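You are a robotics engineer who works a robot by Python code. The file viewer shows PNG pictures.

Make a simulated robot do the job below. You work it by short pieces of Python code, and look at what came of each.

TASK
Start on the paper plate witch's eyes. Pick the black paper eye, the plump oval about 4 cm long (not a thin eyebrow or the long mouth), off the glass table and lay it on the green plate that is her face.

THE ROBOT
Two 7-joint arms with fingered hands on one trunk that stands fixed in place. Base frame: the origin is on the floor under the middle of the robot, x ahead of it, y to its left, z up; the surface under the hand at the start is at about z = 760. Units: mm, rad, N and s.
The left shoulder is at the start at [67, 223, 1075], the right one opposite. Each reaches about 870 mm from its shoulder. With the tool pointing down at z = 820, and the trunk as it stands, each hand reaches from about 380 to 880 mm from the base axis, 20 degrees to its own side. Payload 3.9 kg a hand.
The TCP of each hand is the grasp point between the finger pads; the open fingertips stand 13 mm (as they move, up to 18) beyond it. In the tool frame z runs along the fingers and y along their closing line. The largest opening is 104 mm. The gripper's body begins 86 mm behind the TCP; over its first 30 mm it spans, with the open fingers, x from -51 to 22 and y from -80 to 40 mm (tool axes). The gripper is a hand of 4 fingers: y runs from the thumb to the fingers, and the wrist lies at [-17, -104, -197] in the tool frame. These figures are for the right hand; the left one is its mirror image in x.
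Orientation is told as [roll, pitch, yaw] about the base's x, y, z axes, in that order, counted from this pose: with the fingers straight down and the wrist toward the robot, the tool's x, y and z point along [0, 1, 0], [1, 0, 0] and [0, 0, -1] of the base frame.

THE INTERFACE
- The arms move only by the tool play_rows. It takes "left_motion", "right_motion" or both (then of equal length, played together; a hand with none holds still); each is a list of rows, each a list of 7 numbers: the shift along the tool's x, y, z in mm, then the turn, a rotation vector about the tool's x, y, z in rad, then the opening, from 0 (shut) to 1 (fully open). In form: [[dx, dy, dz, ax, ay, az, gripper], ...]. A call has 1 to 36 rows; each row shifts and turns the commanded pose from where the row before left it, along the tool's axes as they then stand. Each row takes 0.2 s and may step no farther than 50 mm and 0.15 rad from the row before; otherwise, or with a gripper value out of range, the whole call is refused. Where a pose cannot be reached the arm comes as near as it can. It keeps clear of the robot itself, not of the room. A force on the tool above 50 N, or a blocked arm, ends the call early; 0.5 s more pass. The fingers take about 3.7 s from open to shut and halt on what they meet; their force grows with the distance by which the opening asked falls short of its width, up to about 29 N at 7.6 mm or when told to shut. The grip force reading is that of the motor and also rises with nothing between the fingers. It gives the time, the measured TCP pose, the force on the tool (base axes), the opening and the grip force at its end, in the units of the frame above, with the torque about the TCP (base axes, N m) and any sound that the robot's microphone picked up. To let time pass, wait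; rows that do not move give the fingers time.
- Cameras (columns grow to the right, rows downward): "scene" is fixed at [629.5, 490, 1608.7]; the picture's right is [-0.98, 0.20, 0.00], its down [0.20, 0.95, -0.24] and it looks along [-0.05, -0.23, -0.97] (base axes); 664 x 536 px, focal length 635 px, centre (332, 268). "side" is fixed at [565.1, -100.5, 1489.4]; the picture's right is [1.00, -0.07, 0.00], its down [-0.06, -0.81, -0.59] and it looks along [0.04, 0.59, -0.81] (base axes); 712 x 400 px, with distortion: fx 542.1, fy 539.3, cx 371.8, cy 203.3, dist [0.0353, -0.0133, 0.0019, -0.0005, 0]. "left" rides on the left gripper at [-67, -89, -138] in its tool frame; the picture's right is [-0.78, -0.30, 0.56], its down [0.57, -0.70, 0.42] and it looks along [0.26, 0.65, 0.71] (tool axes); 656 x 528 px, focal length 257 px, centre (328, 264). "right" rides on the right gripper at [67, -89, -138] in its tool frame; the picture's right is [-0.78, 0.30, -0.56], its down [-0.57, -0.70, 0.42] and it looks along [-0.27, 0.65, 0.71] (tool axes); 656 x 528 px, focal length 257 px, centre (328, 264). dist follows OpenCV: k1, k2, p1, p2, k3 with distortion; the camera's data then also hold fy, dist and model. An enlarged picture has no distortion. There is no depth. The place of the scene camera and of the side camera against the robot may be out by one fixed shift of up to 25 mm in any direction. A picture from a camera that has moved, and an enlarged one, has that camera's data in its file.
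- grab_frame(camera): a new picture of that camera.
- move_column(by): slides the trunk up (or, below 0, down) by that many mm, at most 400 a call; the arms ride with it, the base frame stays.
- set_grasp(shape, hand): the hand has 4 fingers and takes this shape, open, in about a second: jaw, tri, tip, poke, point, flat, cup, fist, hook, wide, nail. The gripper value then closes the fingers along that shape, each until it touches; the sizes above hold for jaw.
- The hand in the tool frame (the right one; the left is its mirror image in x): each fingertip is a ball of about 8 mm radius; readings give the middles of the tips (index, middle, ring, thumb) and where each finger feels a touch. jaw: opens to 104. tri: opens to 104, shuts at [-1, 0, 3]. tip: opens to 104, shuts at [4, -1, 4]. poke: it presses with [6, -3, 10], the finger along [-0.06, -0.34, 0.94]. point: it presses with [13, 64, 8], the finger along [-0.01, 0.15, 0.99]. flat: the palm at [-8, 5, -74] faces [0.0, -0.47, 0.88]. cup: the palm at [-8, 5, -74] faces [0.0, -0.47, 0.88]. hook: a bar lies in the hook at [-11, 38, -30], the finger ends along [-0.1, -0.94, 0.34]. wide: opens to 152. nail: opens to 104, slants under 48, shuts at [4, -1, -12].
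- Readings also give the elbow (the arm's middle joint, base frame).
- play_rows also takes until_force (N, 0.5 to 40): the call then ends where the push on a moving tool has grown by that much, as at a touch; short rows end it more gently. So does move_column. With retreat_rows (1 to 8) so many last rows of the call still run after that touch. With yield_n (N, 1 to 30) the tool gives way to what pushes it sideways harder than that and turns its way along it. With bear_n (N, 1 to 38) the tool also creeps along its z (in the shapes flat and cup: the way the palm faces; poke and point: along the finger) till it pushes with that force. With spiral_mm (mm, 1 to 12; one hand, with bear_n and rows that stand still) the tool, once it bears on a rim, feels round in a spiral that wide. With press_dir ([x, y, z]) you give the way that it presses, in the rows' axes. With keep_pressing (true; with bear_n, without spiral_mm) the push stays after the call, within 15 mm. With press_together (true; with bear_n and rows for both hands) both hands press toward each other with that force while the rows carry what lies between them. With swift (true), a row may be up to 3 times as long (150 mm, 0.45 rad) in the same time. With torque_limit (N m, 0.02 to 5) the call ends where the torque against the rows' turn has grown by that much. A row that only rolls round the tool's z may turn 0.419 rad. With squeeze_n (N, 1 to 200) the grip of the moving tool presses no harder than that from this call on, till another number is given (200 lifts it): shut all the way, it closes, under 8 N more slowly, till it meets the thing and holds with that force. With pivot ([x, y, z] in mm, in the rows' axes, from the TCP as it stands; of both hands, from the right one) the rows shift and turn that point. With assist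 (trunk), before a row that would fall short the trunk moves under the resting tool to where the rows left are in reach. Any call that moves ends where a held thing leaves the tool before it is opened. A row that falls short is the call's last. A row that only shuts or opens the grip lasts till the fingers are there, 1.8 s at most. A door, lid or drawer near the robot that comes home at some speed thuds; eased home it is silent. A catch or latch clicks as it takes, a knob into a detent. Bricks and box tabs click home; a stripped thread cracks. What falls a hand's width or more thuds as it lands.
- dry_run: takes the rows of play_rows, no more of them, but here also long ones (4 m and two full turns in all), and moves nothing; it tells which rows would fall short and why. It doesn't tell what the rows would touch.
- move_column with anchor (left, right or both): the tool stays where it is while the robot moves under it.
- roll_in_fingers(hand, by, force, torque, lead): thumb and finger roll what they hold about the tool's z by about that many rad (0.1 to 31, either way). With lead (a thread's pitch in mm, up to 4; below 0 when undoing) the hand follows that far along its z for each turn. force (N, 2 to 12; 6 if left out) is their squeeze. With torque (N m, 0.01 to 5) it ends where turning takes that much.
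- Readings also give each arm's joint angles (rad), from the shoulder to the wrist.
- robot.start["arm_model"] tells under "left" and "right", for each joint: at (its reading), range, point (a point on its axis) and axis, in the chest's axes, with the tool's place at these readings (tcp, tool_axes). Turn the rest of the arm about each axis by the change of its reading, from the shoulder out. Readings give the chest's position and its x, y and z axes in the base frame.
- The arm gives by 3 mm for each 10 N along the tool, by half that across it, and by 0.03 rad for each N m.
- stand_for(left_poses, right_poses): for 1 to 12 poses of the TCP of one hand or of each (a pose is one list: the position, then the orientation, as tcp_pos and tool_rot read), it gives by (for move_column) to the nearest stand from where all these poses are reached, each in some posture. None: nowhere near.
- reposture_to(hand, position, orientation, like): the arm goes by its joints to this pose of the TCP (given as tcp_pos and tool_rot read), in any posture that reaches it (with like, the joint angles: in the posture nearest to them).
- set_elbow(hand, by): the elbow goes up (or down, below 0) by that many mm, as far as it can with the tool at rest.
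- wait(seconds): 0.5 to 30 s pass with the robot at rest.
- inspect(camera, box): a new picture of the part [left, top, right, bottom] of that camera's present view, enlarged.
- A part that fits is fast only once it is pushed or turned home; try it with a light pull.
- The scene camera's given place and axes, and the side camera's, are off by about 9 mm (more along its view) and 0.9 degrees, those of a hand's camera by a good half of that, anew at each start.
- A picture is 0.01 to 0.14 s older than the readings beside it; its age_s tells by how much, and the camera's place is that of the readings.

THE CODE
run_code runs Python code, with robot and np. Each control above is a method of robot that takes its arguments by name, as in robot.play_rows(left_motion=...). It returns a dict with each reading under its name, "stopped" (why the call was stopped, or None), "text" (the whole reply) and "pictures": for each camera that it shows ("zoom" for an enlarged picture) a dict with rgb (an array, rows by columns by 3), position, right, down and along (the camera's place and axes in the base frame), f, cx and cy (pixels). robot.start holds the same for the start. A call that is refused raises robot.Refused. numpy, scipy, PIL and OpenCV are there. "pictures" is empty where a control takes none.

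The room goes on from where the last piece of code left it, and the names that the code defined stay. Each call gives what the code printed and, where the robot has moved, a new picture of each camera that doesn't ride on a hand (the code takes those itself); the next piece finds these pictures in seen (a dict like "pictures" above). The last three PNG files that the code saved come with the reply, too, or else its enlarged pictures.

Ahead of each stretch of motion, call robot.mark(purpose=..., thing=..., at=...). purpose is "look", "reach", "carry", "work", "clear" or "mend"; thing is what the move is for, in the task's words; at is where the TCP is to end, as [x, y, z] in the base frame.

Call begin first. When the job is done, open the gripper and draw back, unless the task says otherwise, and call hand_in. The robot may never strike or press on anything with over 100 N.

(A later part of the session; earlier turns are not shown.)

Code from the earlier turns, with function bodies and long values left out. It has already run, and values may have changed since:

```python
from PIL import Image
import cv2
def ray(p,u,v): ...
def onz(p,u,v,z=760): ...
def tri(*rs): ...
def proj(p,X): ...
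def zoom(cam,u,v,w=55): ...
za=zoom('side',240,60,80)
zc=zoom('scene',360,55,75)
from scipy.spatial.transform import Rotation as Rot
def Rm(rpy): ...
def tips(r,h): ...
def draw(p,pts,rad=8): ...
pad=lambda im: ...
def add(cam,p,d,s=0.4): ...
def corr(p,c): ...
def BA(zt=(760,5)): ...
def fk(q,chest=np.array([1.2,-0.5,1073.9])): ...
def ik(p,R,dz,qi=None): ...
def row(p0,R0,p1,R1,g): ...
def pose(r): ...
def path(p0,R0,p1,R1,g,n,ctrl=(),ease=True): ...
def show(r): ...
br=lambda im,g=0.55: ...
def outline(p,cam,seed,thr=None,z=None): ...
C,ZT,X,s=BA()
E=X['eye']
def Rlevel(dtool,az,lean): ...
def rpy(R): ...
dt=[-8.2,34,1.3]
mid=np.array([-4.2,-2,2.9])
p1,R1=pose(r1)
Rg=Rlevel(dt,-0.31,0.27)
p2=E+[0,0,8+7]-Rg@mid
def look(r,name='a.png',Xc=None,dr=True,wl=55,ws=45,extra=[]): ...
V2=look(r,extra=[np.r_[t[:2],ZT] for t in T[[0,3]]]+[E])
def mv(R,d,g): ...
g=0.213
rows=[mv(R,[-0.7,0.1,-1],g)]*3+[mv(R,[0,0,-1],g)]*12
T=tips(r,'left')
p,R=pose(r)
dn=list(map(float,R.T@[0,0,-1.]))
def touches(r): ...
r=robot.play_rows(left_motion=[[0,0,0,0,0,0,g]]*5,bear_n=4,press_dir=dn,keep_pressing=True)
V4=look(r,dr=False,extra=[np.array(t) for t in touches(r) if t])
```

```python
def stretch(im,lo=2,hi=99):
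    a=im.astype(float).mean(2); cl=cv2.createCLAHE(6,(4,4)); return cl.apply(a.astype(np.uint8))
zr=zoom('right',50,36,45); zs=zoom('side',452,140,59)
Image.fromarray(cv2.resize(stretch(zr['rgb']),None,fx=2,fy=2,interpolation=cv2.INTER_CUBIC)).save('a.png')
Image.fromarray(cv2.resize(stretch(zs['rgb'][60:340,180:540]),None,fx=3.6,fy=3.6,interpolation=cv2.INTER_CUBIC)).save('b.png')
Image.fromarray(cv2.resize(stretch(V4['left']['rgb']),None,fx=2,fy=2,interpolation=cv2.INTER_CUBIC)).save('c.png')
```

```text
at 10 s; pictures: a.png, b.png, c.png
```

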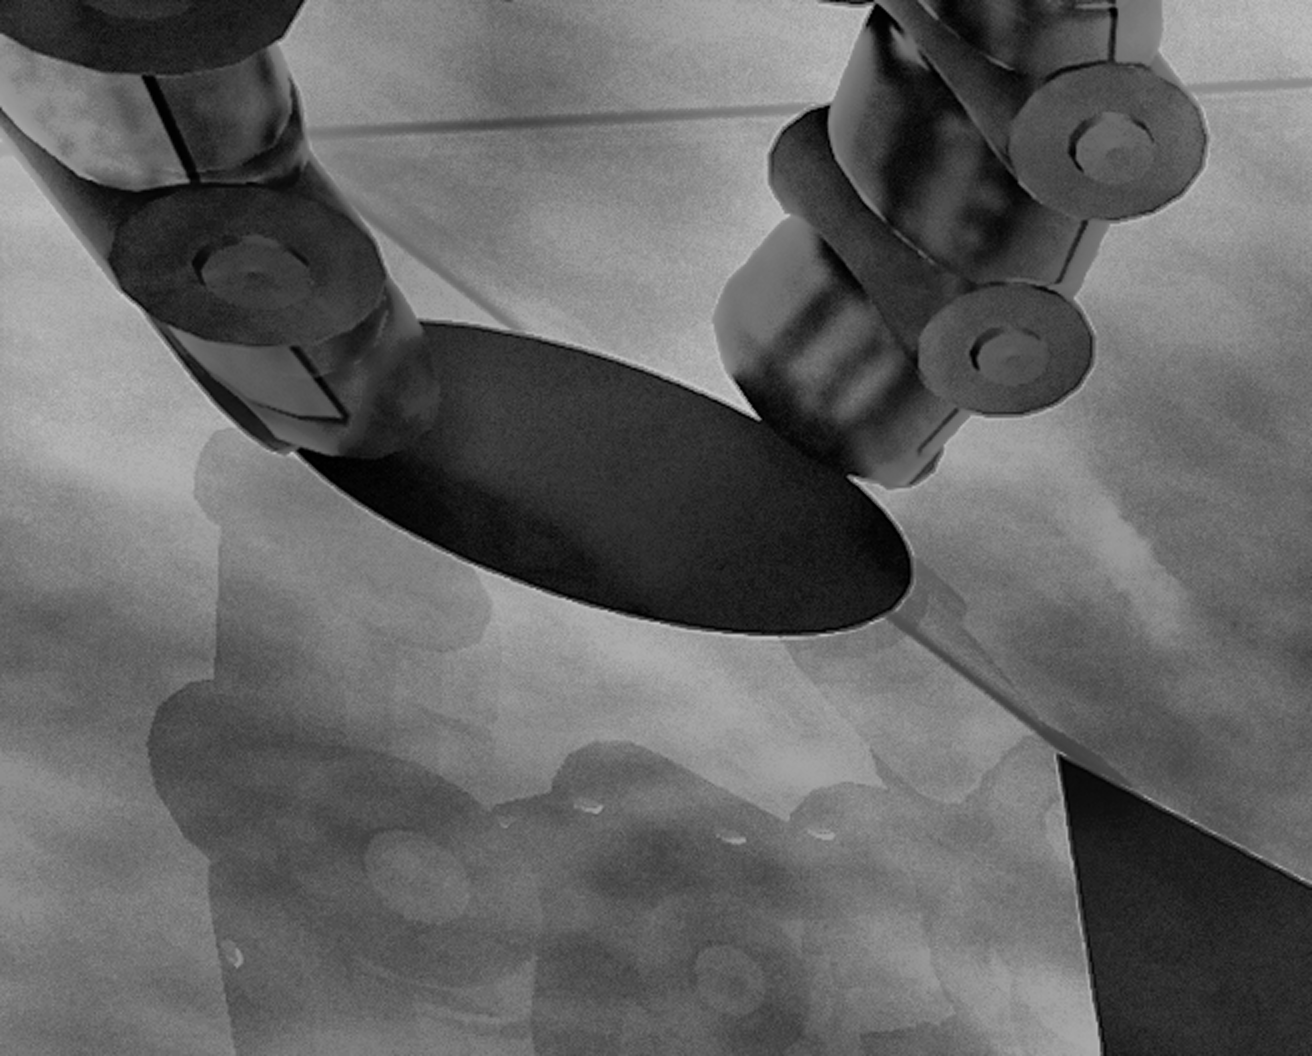

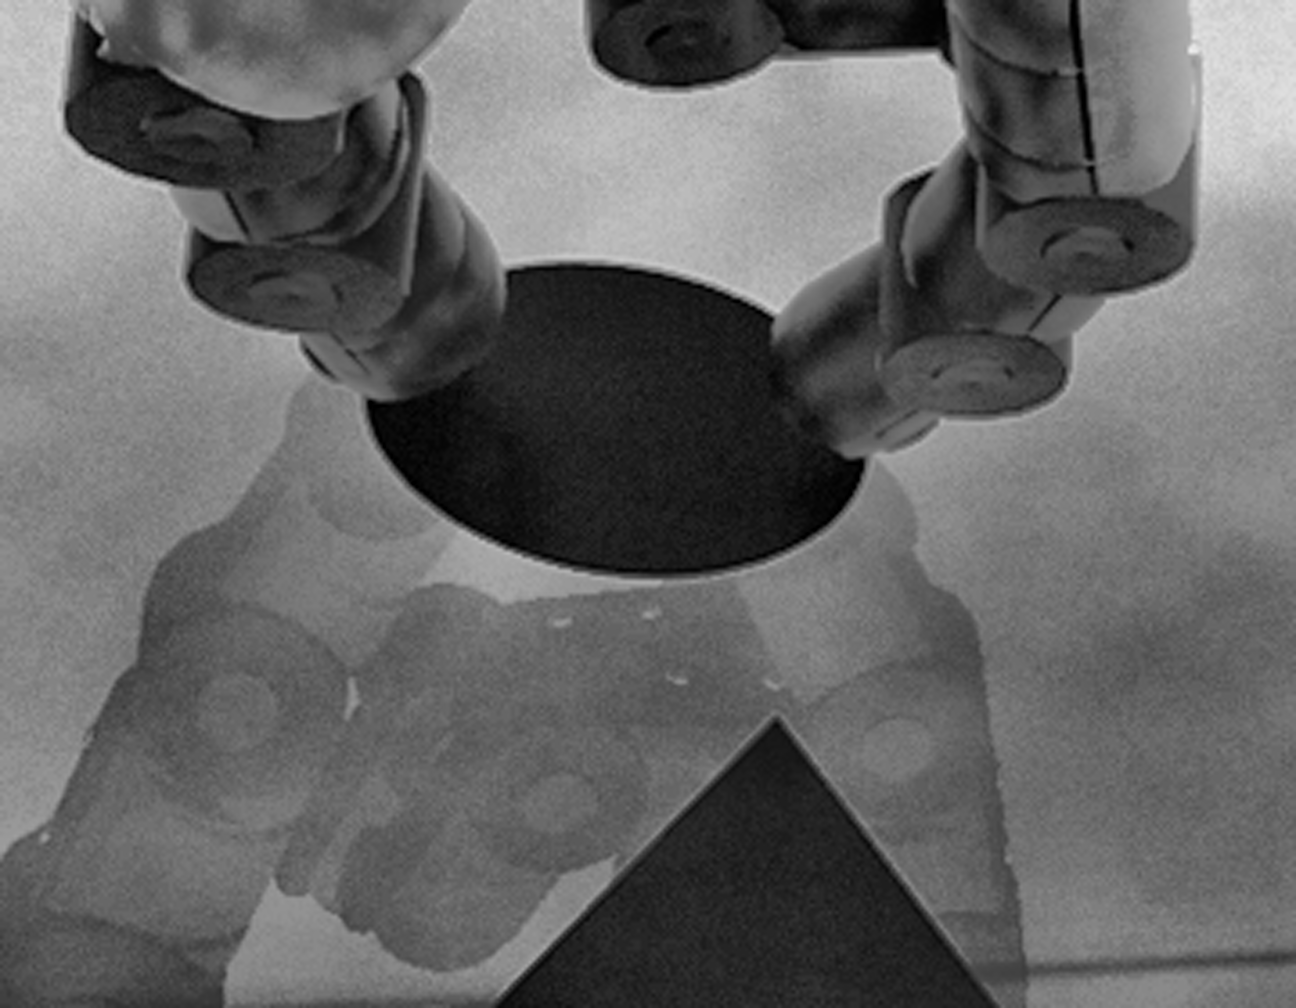

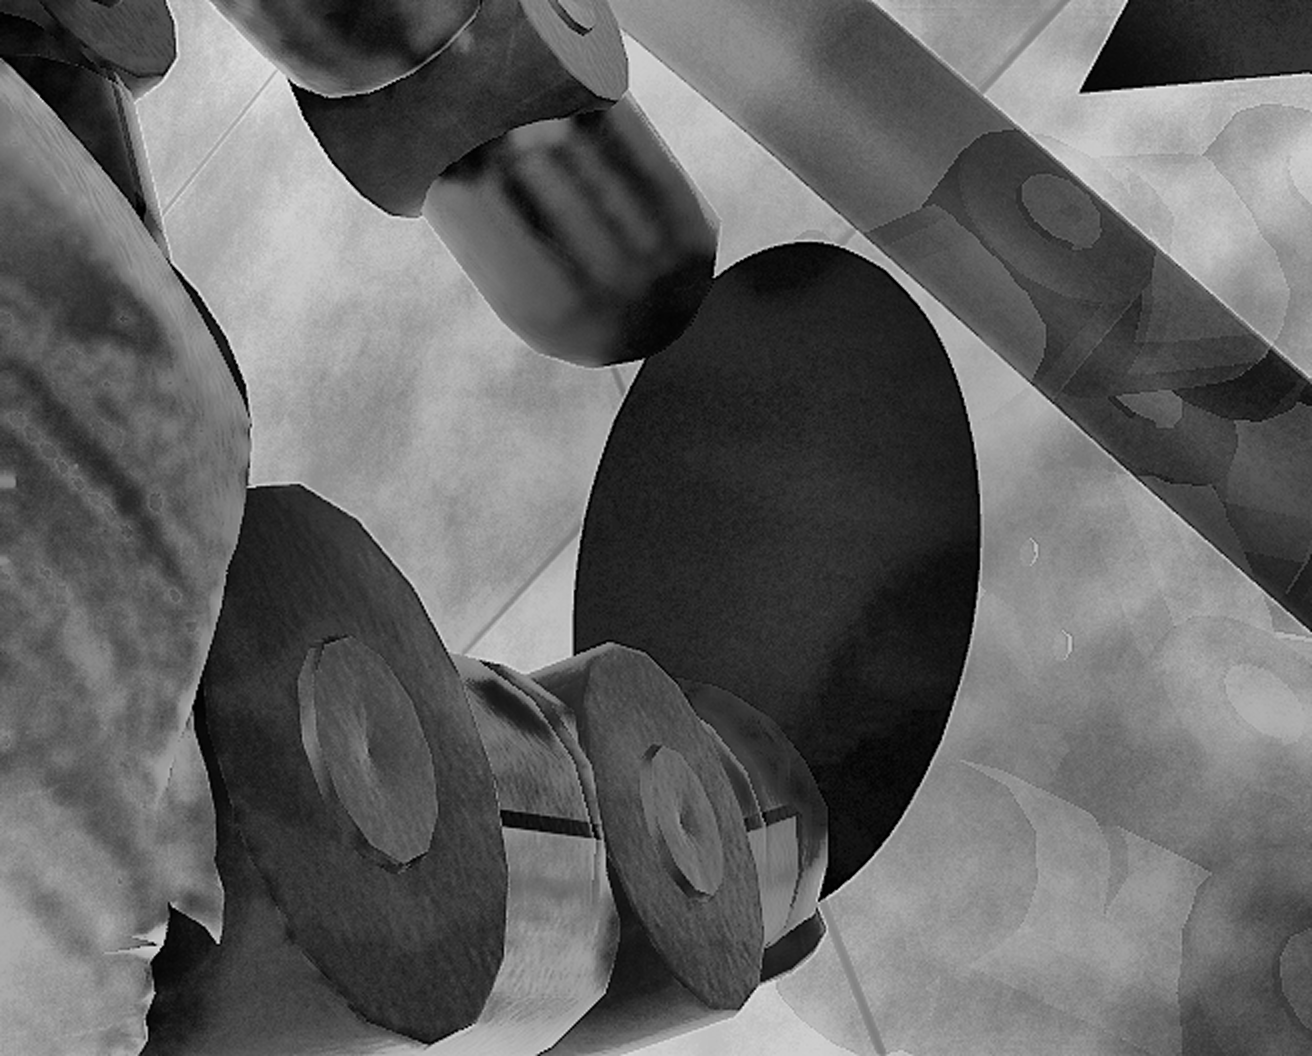

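```python
p,R=pose(r); piv=np.array([-4,-23.7,13.0])
db=np.array([np.cos(-0.29),np.sin(-0.29),0]); side_=np.cross([0,0,1],db)
w=side_*0.066+db*0.04
Rn=Rot.from_rotvec(w).as_matrix()@R; pn=p+R@piv-Rn@piv
print(rpy(Rn),pn,ik(pn-[0,0,2],Rn,0,np.array(r['left_joint angles'])))
d=robot.dry_run(left_motion=[row(p,R,pn-[0,0,2],Rn,g)]);print(d['text'])
if 'every row' in d['text']:
    rows=[[0,0,0,*map(float,R.T@w/4),g]]*4+[[0,0,0,0,0,0,g]]*2
    r=robot.play_rows(left_motion=rows,pivot=list(map(float,piv)),bear_n=4,press_dir=dn,keep_pressing=True); show(r); r5=r; print(touches(r))
    V5=look(r,dr=False,extra=[np.array(t) for t in touches(r) if t])
```

```text
[ 0.306 -0.039 -0.093] [751.086 550.532 775.422] (array([ 0.939,  0.761, -0.429,  0.589,  0.829, -0.792, -0.34 ]), np.float64(6.343005072128378e-05))
every row is in reach
left fingertips at the last pose, as now bent (base frame): [[768.0, 544.0, 764.0], [745.0, 549.0, 817.0], [743.0, 565.0, 830.0], [731.0, 555.0, 766.0]]
time: 11.3
left_tcp_pos: [750.7, 551.3, 775.9]
left_tool_rot: [0.308, -0.045, -0.093]
left_ft_force: [-1.9, -0.4, 6.4]
left_mean force: [-0.21, 0.02, 3.36]
left_still pressing with: 4
left_torque: [-0.04, -0.1, -0.01]
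left_gripper_width: 20.6
left_finger_force: 0.2
left_shape: tip
left_fingertips: [[-8.7, 20.4, 3.7], [10.8, -3.4, -45.7], [29.8, -6.7, -53.8], [-0.4, -19.7, 2.9]]
left_touch: [[-12.7, 20.3, 13.1], -, -, -]
left_joint angles: [0.949, 0.757, -0.429, 0.569, 0.834, -0.782, -0.354]
left_elbow: [319.0, 372.4, 992.3]
left joints allow a turn about the tool's z of: [0.0, -1.047]
trunk travel left (down, up): [-528.0, 412.0]
chest position: [0.5, -0.8, 1075.6] 
stopped None 
tips [[770.6, 542.2, 770.7], [744.9, 548.3, 822.5], [742.5, 564.2, 835.8], [731.3, 553.6, 772.1]]
[[770.9, 541.3, 760.5], None, None, None]
at 11 s; pictures: scene, side, a.png
```

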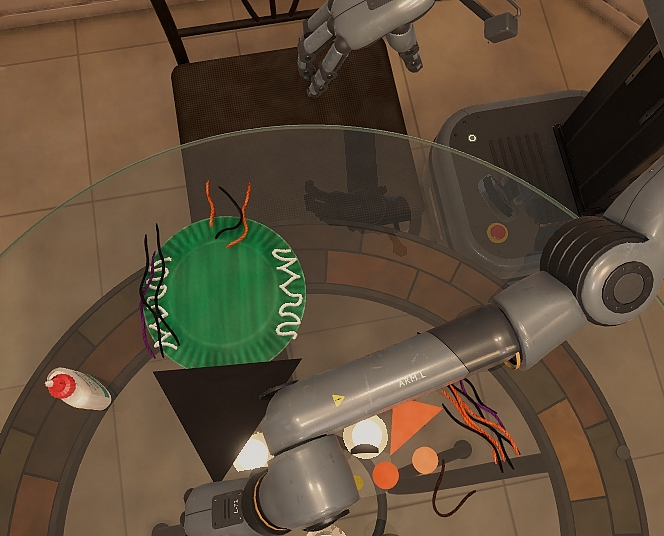

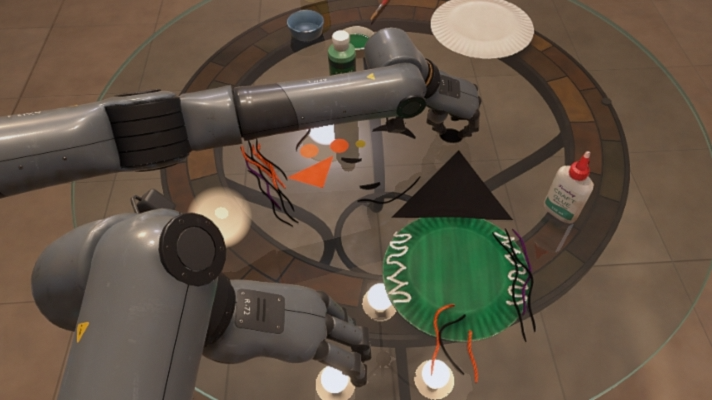

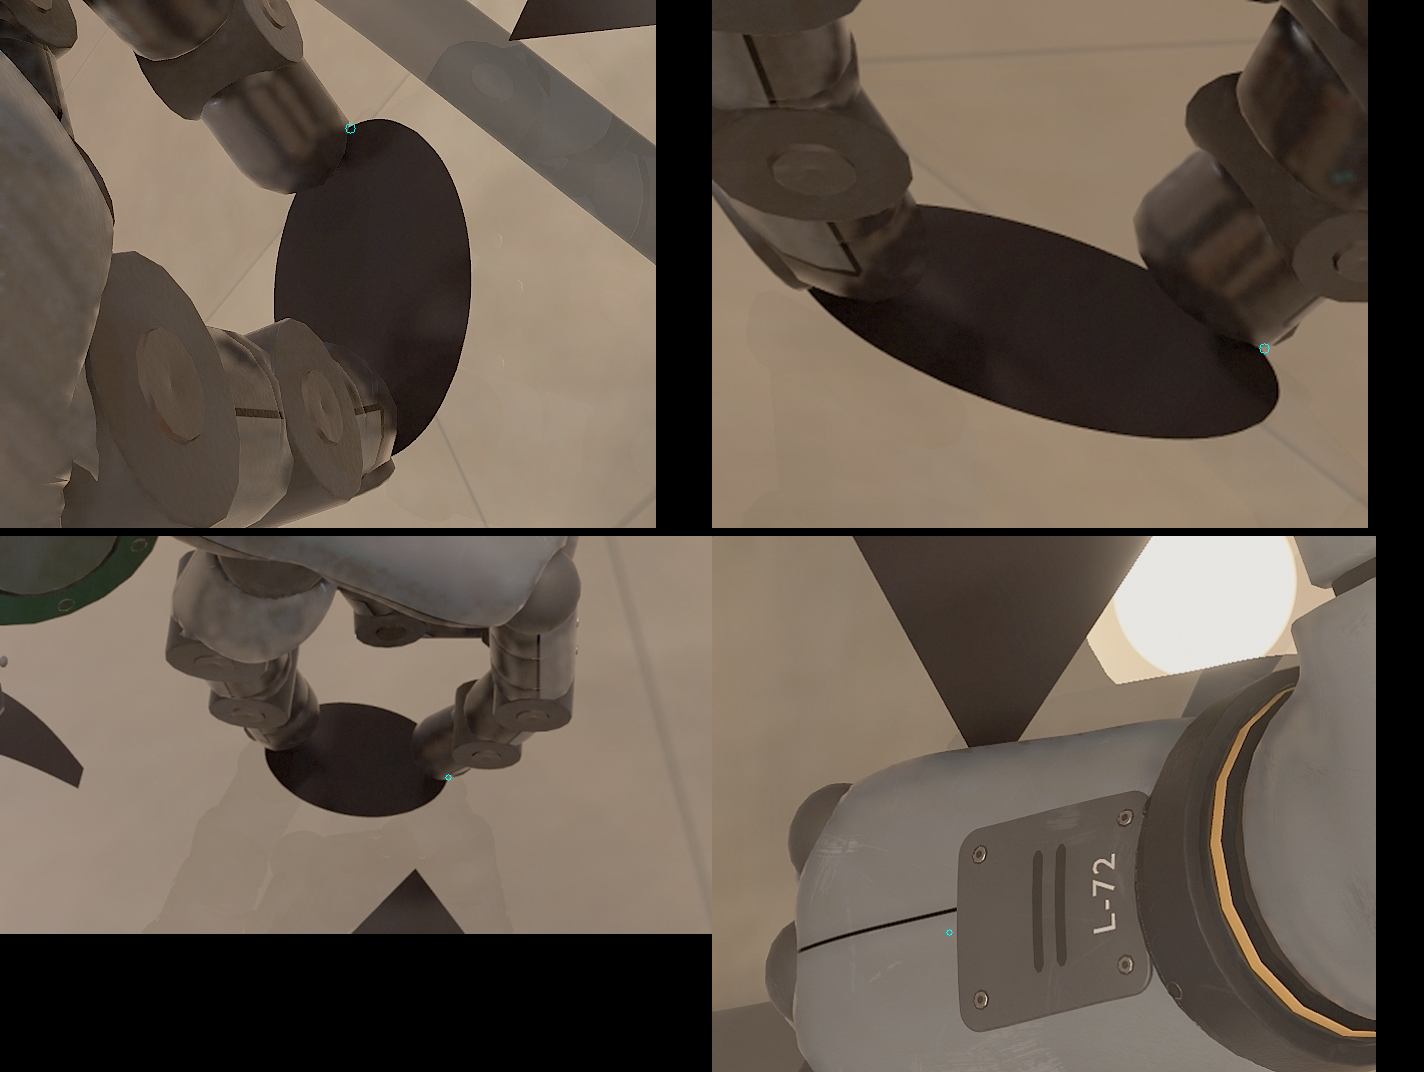

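```python
p,R=pose(r); dn=list(map(float,R.T@[0,0,-1.]))
w=-side_*0.012
rows=[[0,0,0,*map(float,R.T@w),g]]+[[0,0,0,0,0,0,g]]*2+[[0,0,0,0,0,0,x] for x in (0.18,0.145,0.11,0.11,0.11)]
r=robot.play_rows(left_motion=rows,pivot=[-8,0,13],bear_n=5,press_dir=dn,keep_pressing=True,squeeze_n=12); show(r); r6=r; print(touches(r)); g=0.11
V6=look(r,dr=False,extra=[np.array(t) for t in touches(r) if t])
```

```text
time: 13.9
left_tcp_pos: [751.0, 551.2, 775.6]
left_tool_rot: [0.31, -0.049, -0.095]
left_ft_force: [-0.8, 0.4, 5.3]
left_mean force: [0.25, 0.25, 3.64]
left_torque: [-0.03, -0.04, -0.04]
left_gripper_width: 10.9
left_finger_force: 0.1
left_shape: tip
left_fingertips: [[-8.8, 11.4, 4.3], [11.6, -4.2, -45.8], [29.8, -6.7, -53.8], [-0.2, -13.3, 1.9]]
left_touch: [[-13.2, 13.0, 13.2], -, -, -]
left_joint angles: [0.942, 0.759, -0.426, 0.581, 0.829, -0.78, -0.347]
left_elbow: [314.8, 370.9, 988.4]
left joints allow a turn about the tool's z of: [0.0, -1.047]
trunk travel left (down, up): [-528.0, 412.0]
chest position: [0.7, -0.9, 1075.5]
stopped in row 8 (left hand): the held thing left the tool; the commanded pose is now the measured one 
stopped stopped in row 8 (left hand): the held thing left the tool; the commanded pose is now the measured one 
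tips [[762.0, 543.1, 769.4], [744.2, 548.9, 822.5], [742.5, 564.0, 835.5], [737.9, 552.8, 773.1]]
[[763.9, 541.4, 759.7], None, None, None]
at 14 s; pictures: scene, side, a.png
```

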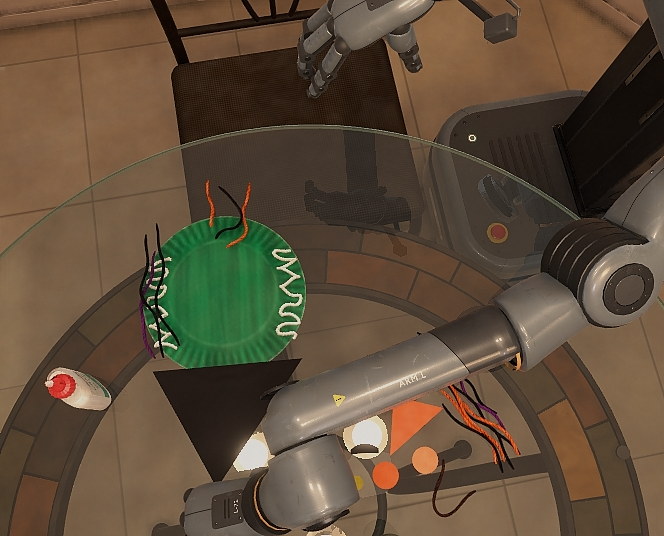

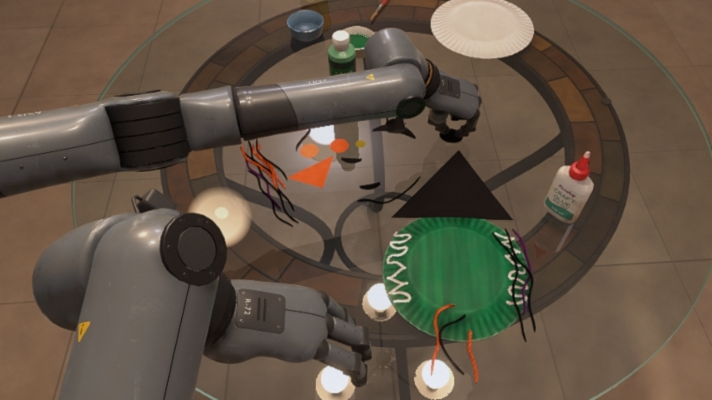

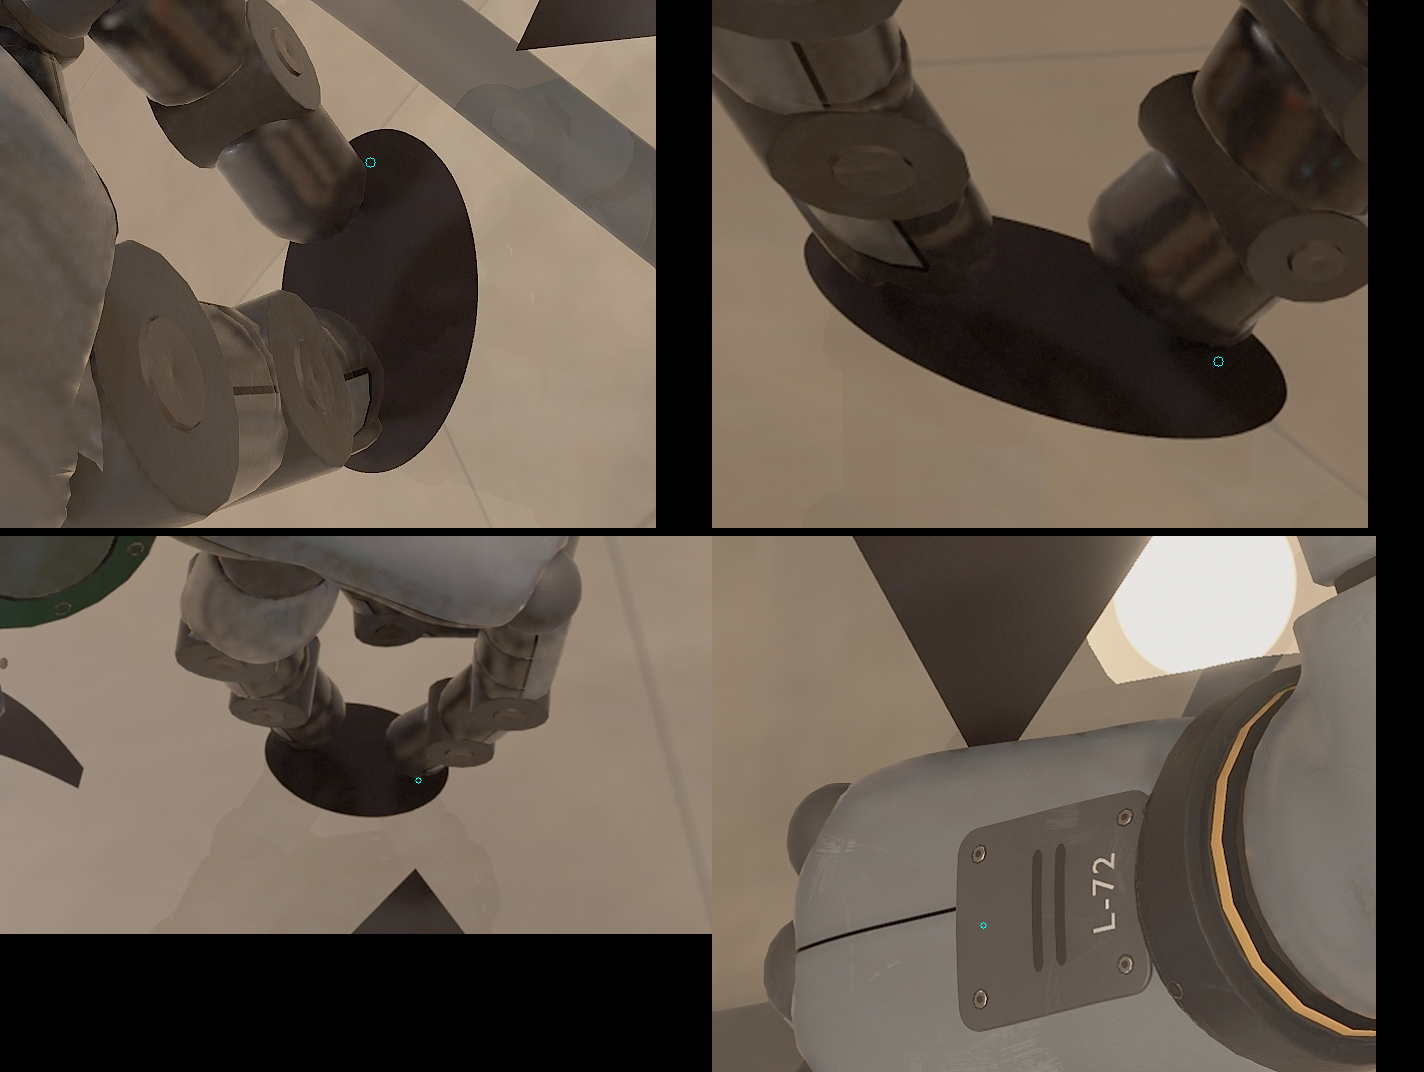

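```python
zr=zoom('right',50,36,45); zl_=zoom('left',335,305,55); zs=zoom('side',452,140,59)
def up(im,box,k,gam=0.45):
    a=im[box[1]:box[3],box[0]:box[2]].astype(float); a=(a/np.percentile(a,99)).clip(0,1)**gam*255
    return cv2.resize(a.astype(np.uint8),None,fx=k,fy=k,interpolation=cv2.INTER_CUBIC)
Image.fromarray(up(zr['rgb'],(90,40,560,360),3,0.7)).save('a.png')
Image.fromarray(cv2.resize(stretch(zl_['rgb']),None,fx=2,fy=2,interpolation=cv2.INTER_CUBIC)).save('b.png')
Image.fromarray(np.vstack([up(V2['right']['rgb'],(0,0,656,380),2,0.7),np.pad(np.hstack([up(za['rgb'],(470,270,610,398),4,0.7),up(zc['rgb'],(70,330,210,458),4,0.7)]),((0,0),(0,192),(0,0)))])).save('c.png')
```

```text
at 14 s; pictures: a.png, b.png, c.png
```

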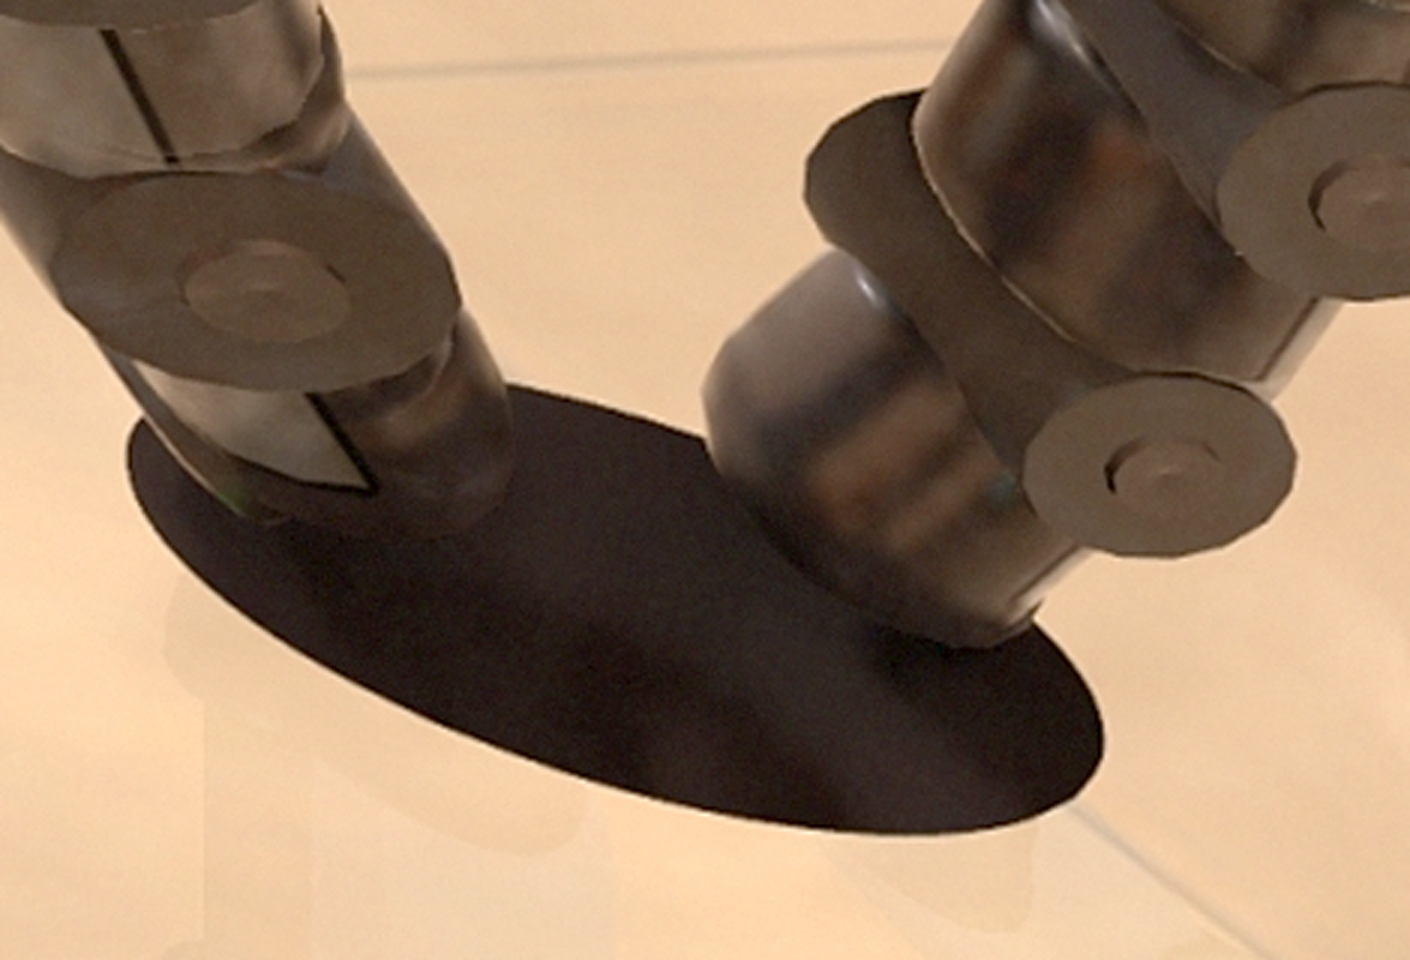

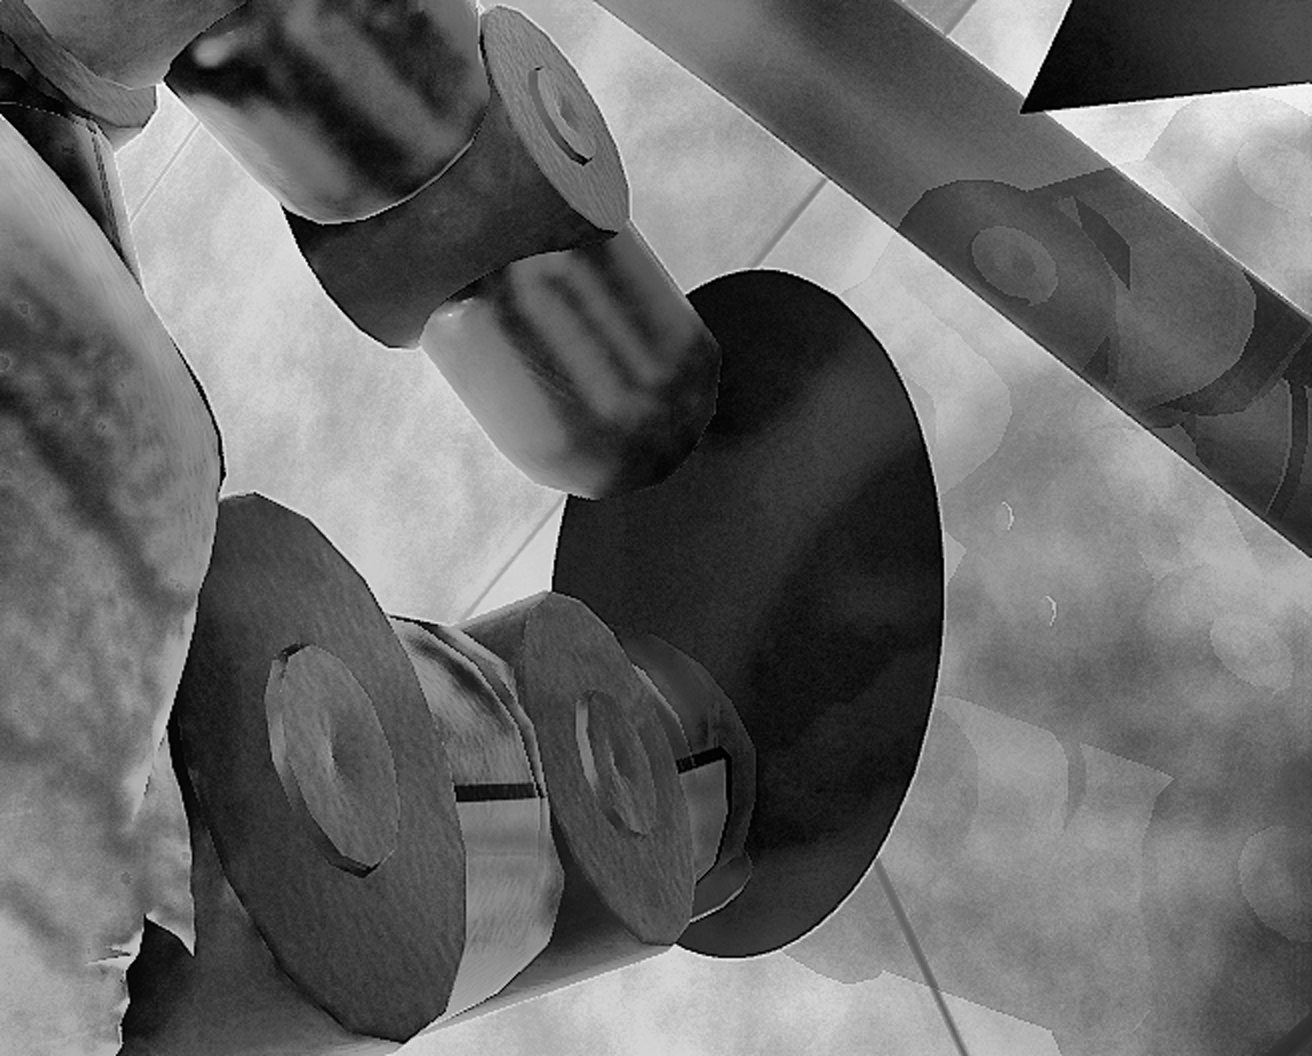

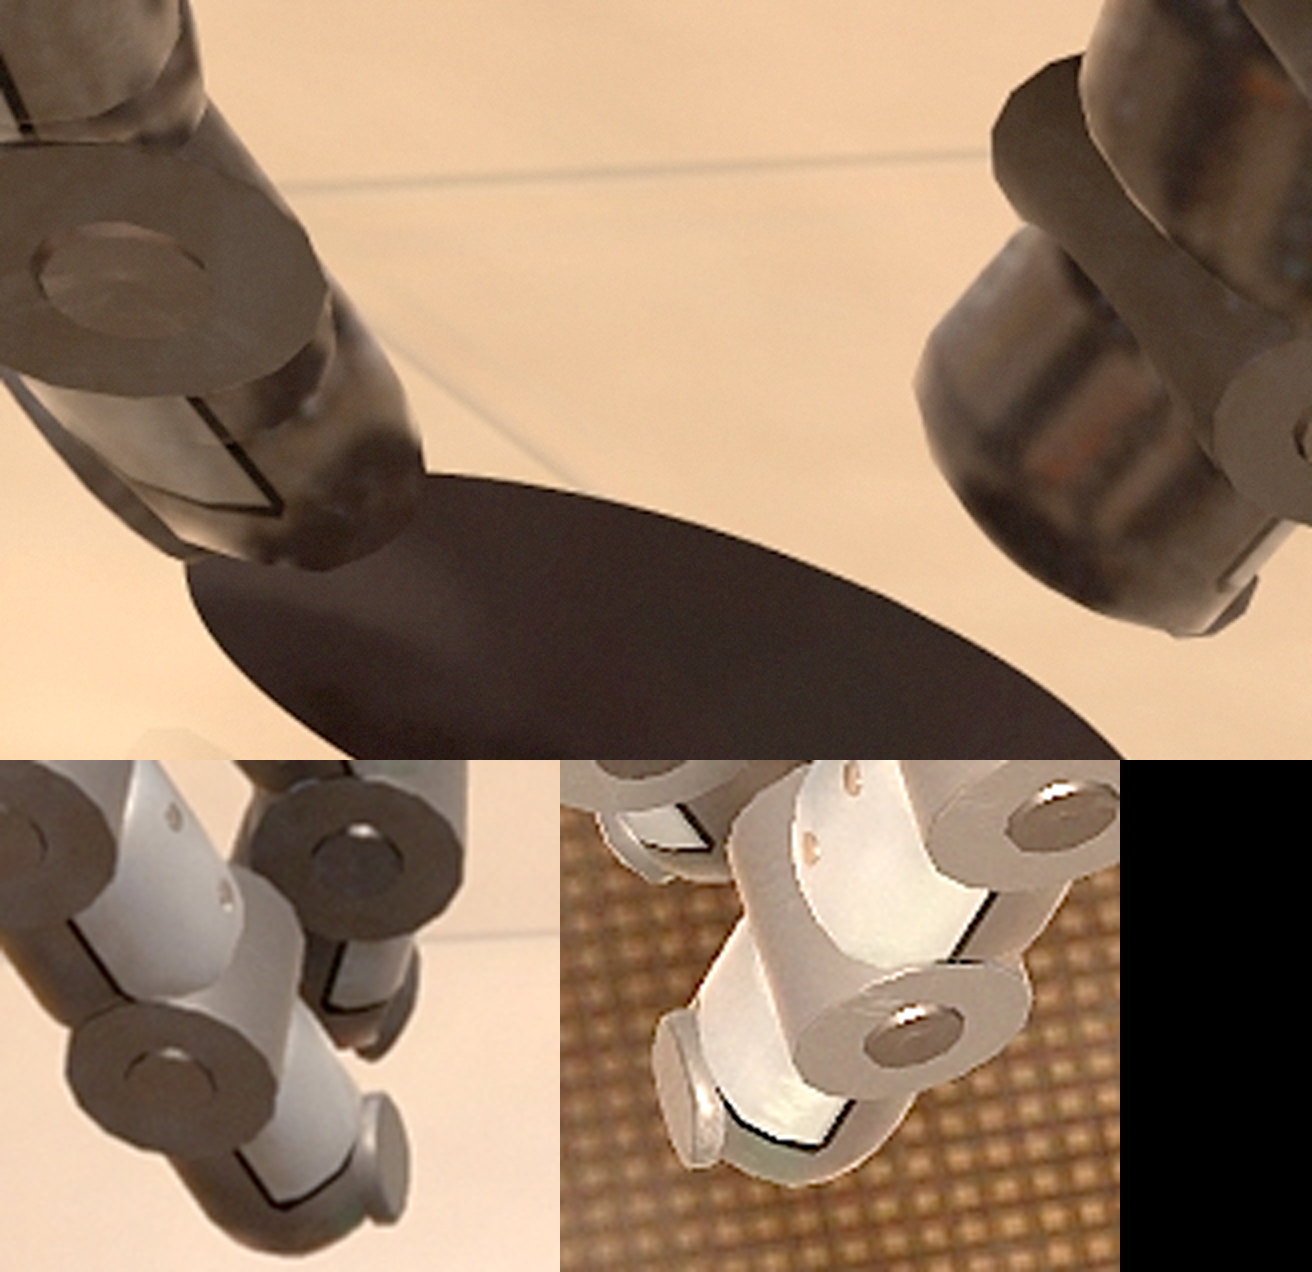

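```python
p,R=pose(r); dn=list(map(float,R.T@[0,0,-1.]))
robot.mark(purpose='mend',thing='black paper eye',at=list(map(float,p)))
rows=[[0,0,0,0,0,0,x] for x in (0.16,0.21,0.26,0.30,0.30,0.30)]
r=robot.play_rows(left_motion=rows,bear_n=2.5,press_dir=dn,keep_pressing=True); show(r); r7=r; print(touches(r)); g=0.30
V7=look(r,dr=False,extra=[np.array(t) for t in touches(r) if t]+[E])
```

```text
time: 16.0
left_tcp_pos: [751.4, 550.7, 776.4]
left_tool_rot: [0.308, -0.049, -0.095]
left_ft_force: [-0.6, 0.2, 2.2]
left_mean force: [-0.25, 0.18, 2.48]
left_still pressing with: 2.5
left_torque: [-0.03, -0.05, -0.03]
left_gripper_width: 28.1
left_finger_force: 0.0
left_shape: tip
left_fingertips: [[-9.0, 20.6, 4.0], [10.7, -4.5, -47.0], [29.4, -7.1, -55.4], [-0.1, -20.9, 2.3]]
left_touch: [[-12.9, 20.6, 12.7], -, -, -]
left_joint angles: [0.937, 0.761, -0.424, 0.59, 0.827, -0.784, -0.344]
left_elbow: [314.9, 371.2, 992.1]
left joints allow a turn about the tool's z of: [0.0, -1.047]
trunk travel left (down, up): [-528.0, 412.0]
chest position: [1.1, -0.6, 1075.5] 
stopped None 
tips [[771.5, 541.4, 770.9], [744.2, 547.3, 824.2], [742.4, 562.8, 837.7], [730.8, 553.3, 773.2]]
[[771.9, 540.3, 761.4], None, None, None]
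at 16 s; pictures: scene, side, a.png
```

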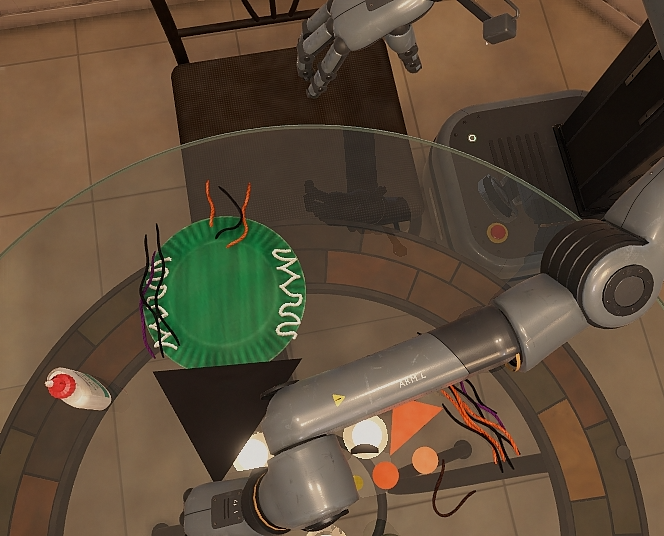

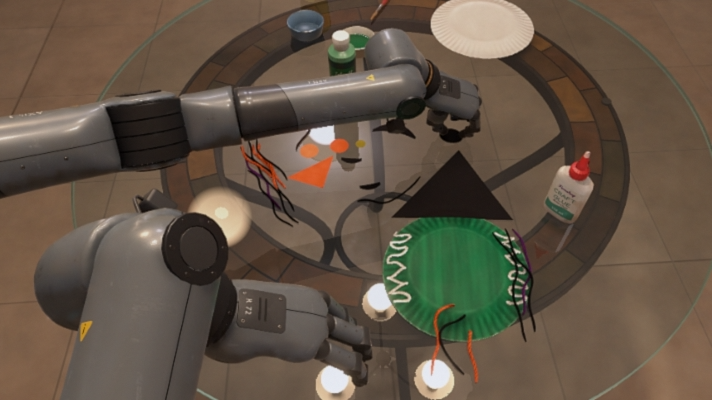

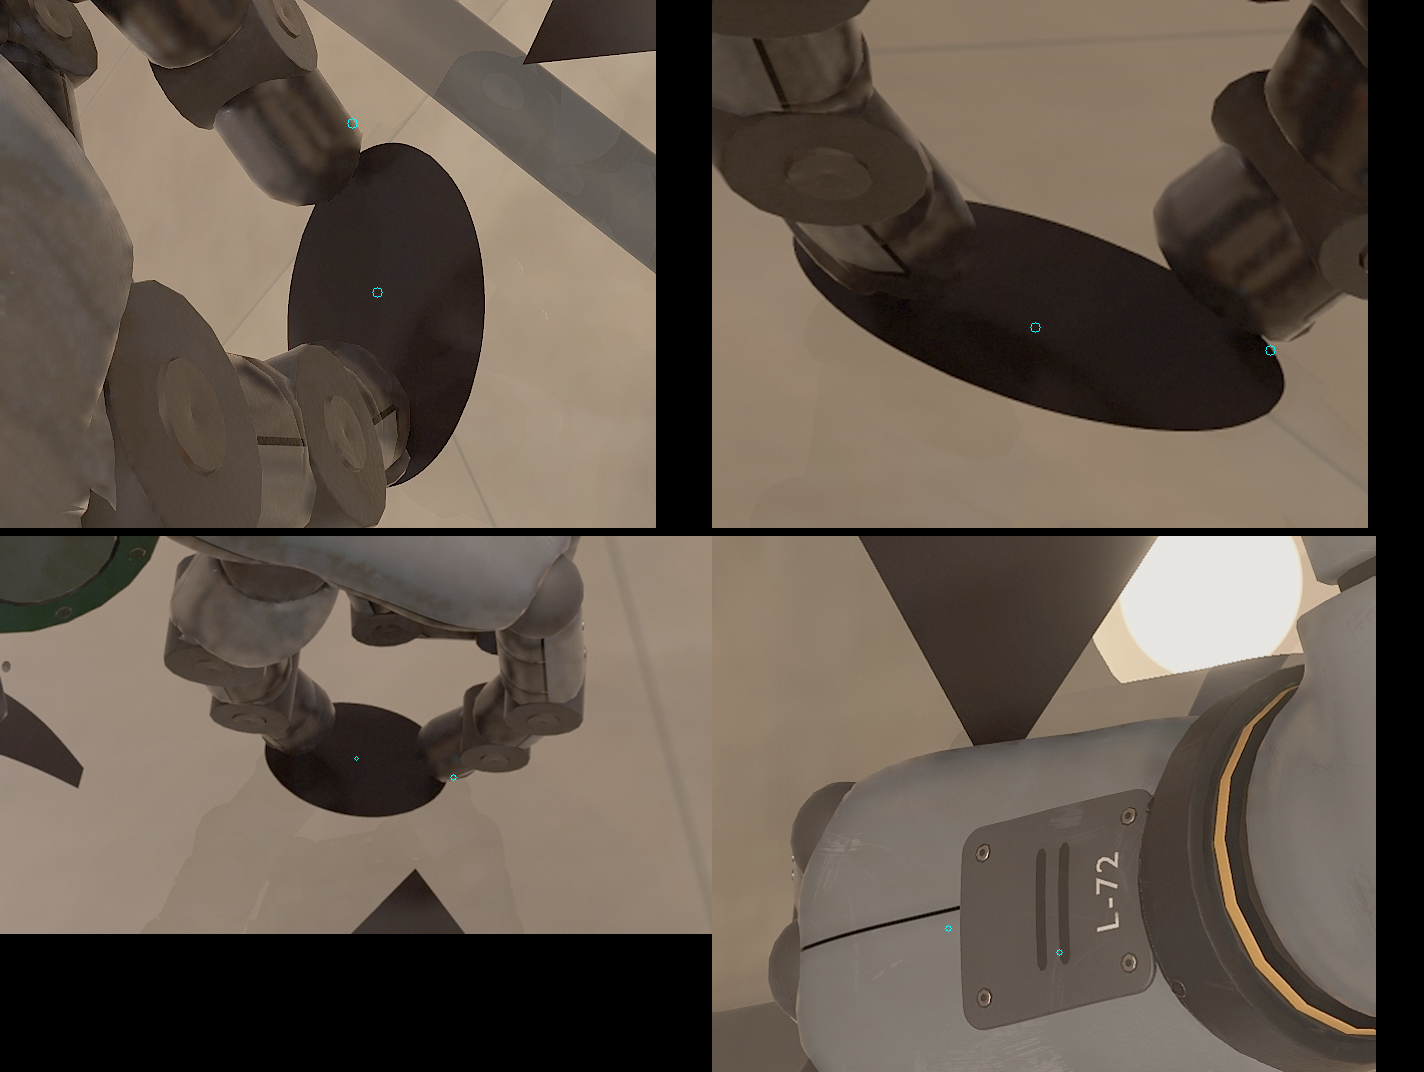

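```python
p,R=pose(r); dn=list(map(float,R.T@[0,0,-1.]))
w=-side_*0.018; g=0.37
rows=[[0,0,0,*map(float,R.T@w/2),g]]*2+[[0,0,0,0,0,0,g]]*3
r=robot.play_rows(left_motion=rows,pivot=[-12,20,13],bear_n=5,press_dir=dn,keep_pressing=True); show(r); r8=r; print(touches(r))
V8=look(r,dr=False,extra=[np.array(t) for t in touches(r) if t]+[E])
Image.fromarray(cv2.resize(stretch(V8['right']['rgb']),None,fx=2,fy=2,interpolation=cv2.INTER_CUBIC)).save('b.png')
```

```text
time: 17.1
left_tcp_pos: [752.5, 551.4, 775.0]
left_tool_rot: [0.31, -0.066, -0.094]
left_ft_force: [0.4, -0.8, 3.7]
left_mean force: [-0.17, -0.84, 3.71]
left_still pressing with: 5
left_torque: [0.03, 0.12, 0.02]
left_gripper_width: 39.2
left_finger_force: 0.1
left_shape: tip
left_fingertips: [[-9.2, 25.6, 3.4], [11.6, -3.1, -46.3], [30.1, -7.7, -54.3], [0.8, -27.9, 2.6]]
left_touch: [-, -, -, [-3.4, -31.8, 13.2]]
left_joint angles: [0.916, 0.766, -0.414, 0.618, 0.82, -0.775, -0.33]
left_elbow: [312.1, 372.5, 987.6]
left joints allow a turn about the tool's z of: [0.0, -1.047]
trunk travel left (down, up): [-528.0, 412.0]
chest position: [0.9, -0.9, 1075.5] 
stopped None 
tips [[777.6, 541.3, 770.7], [746.0, 548.9, 822.3], [742.0, 564.5, 835.3], [725.1, 555.5, 770.9]]
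[None, None, None, [721.9, 555.1, 759.3]]
at 17 s; pictures: scene, side, a.png, b.png
```

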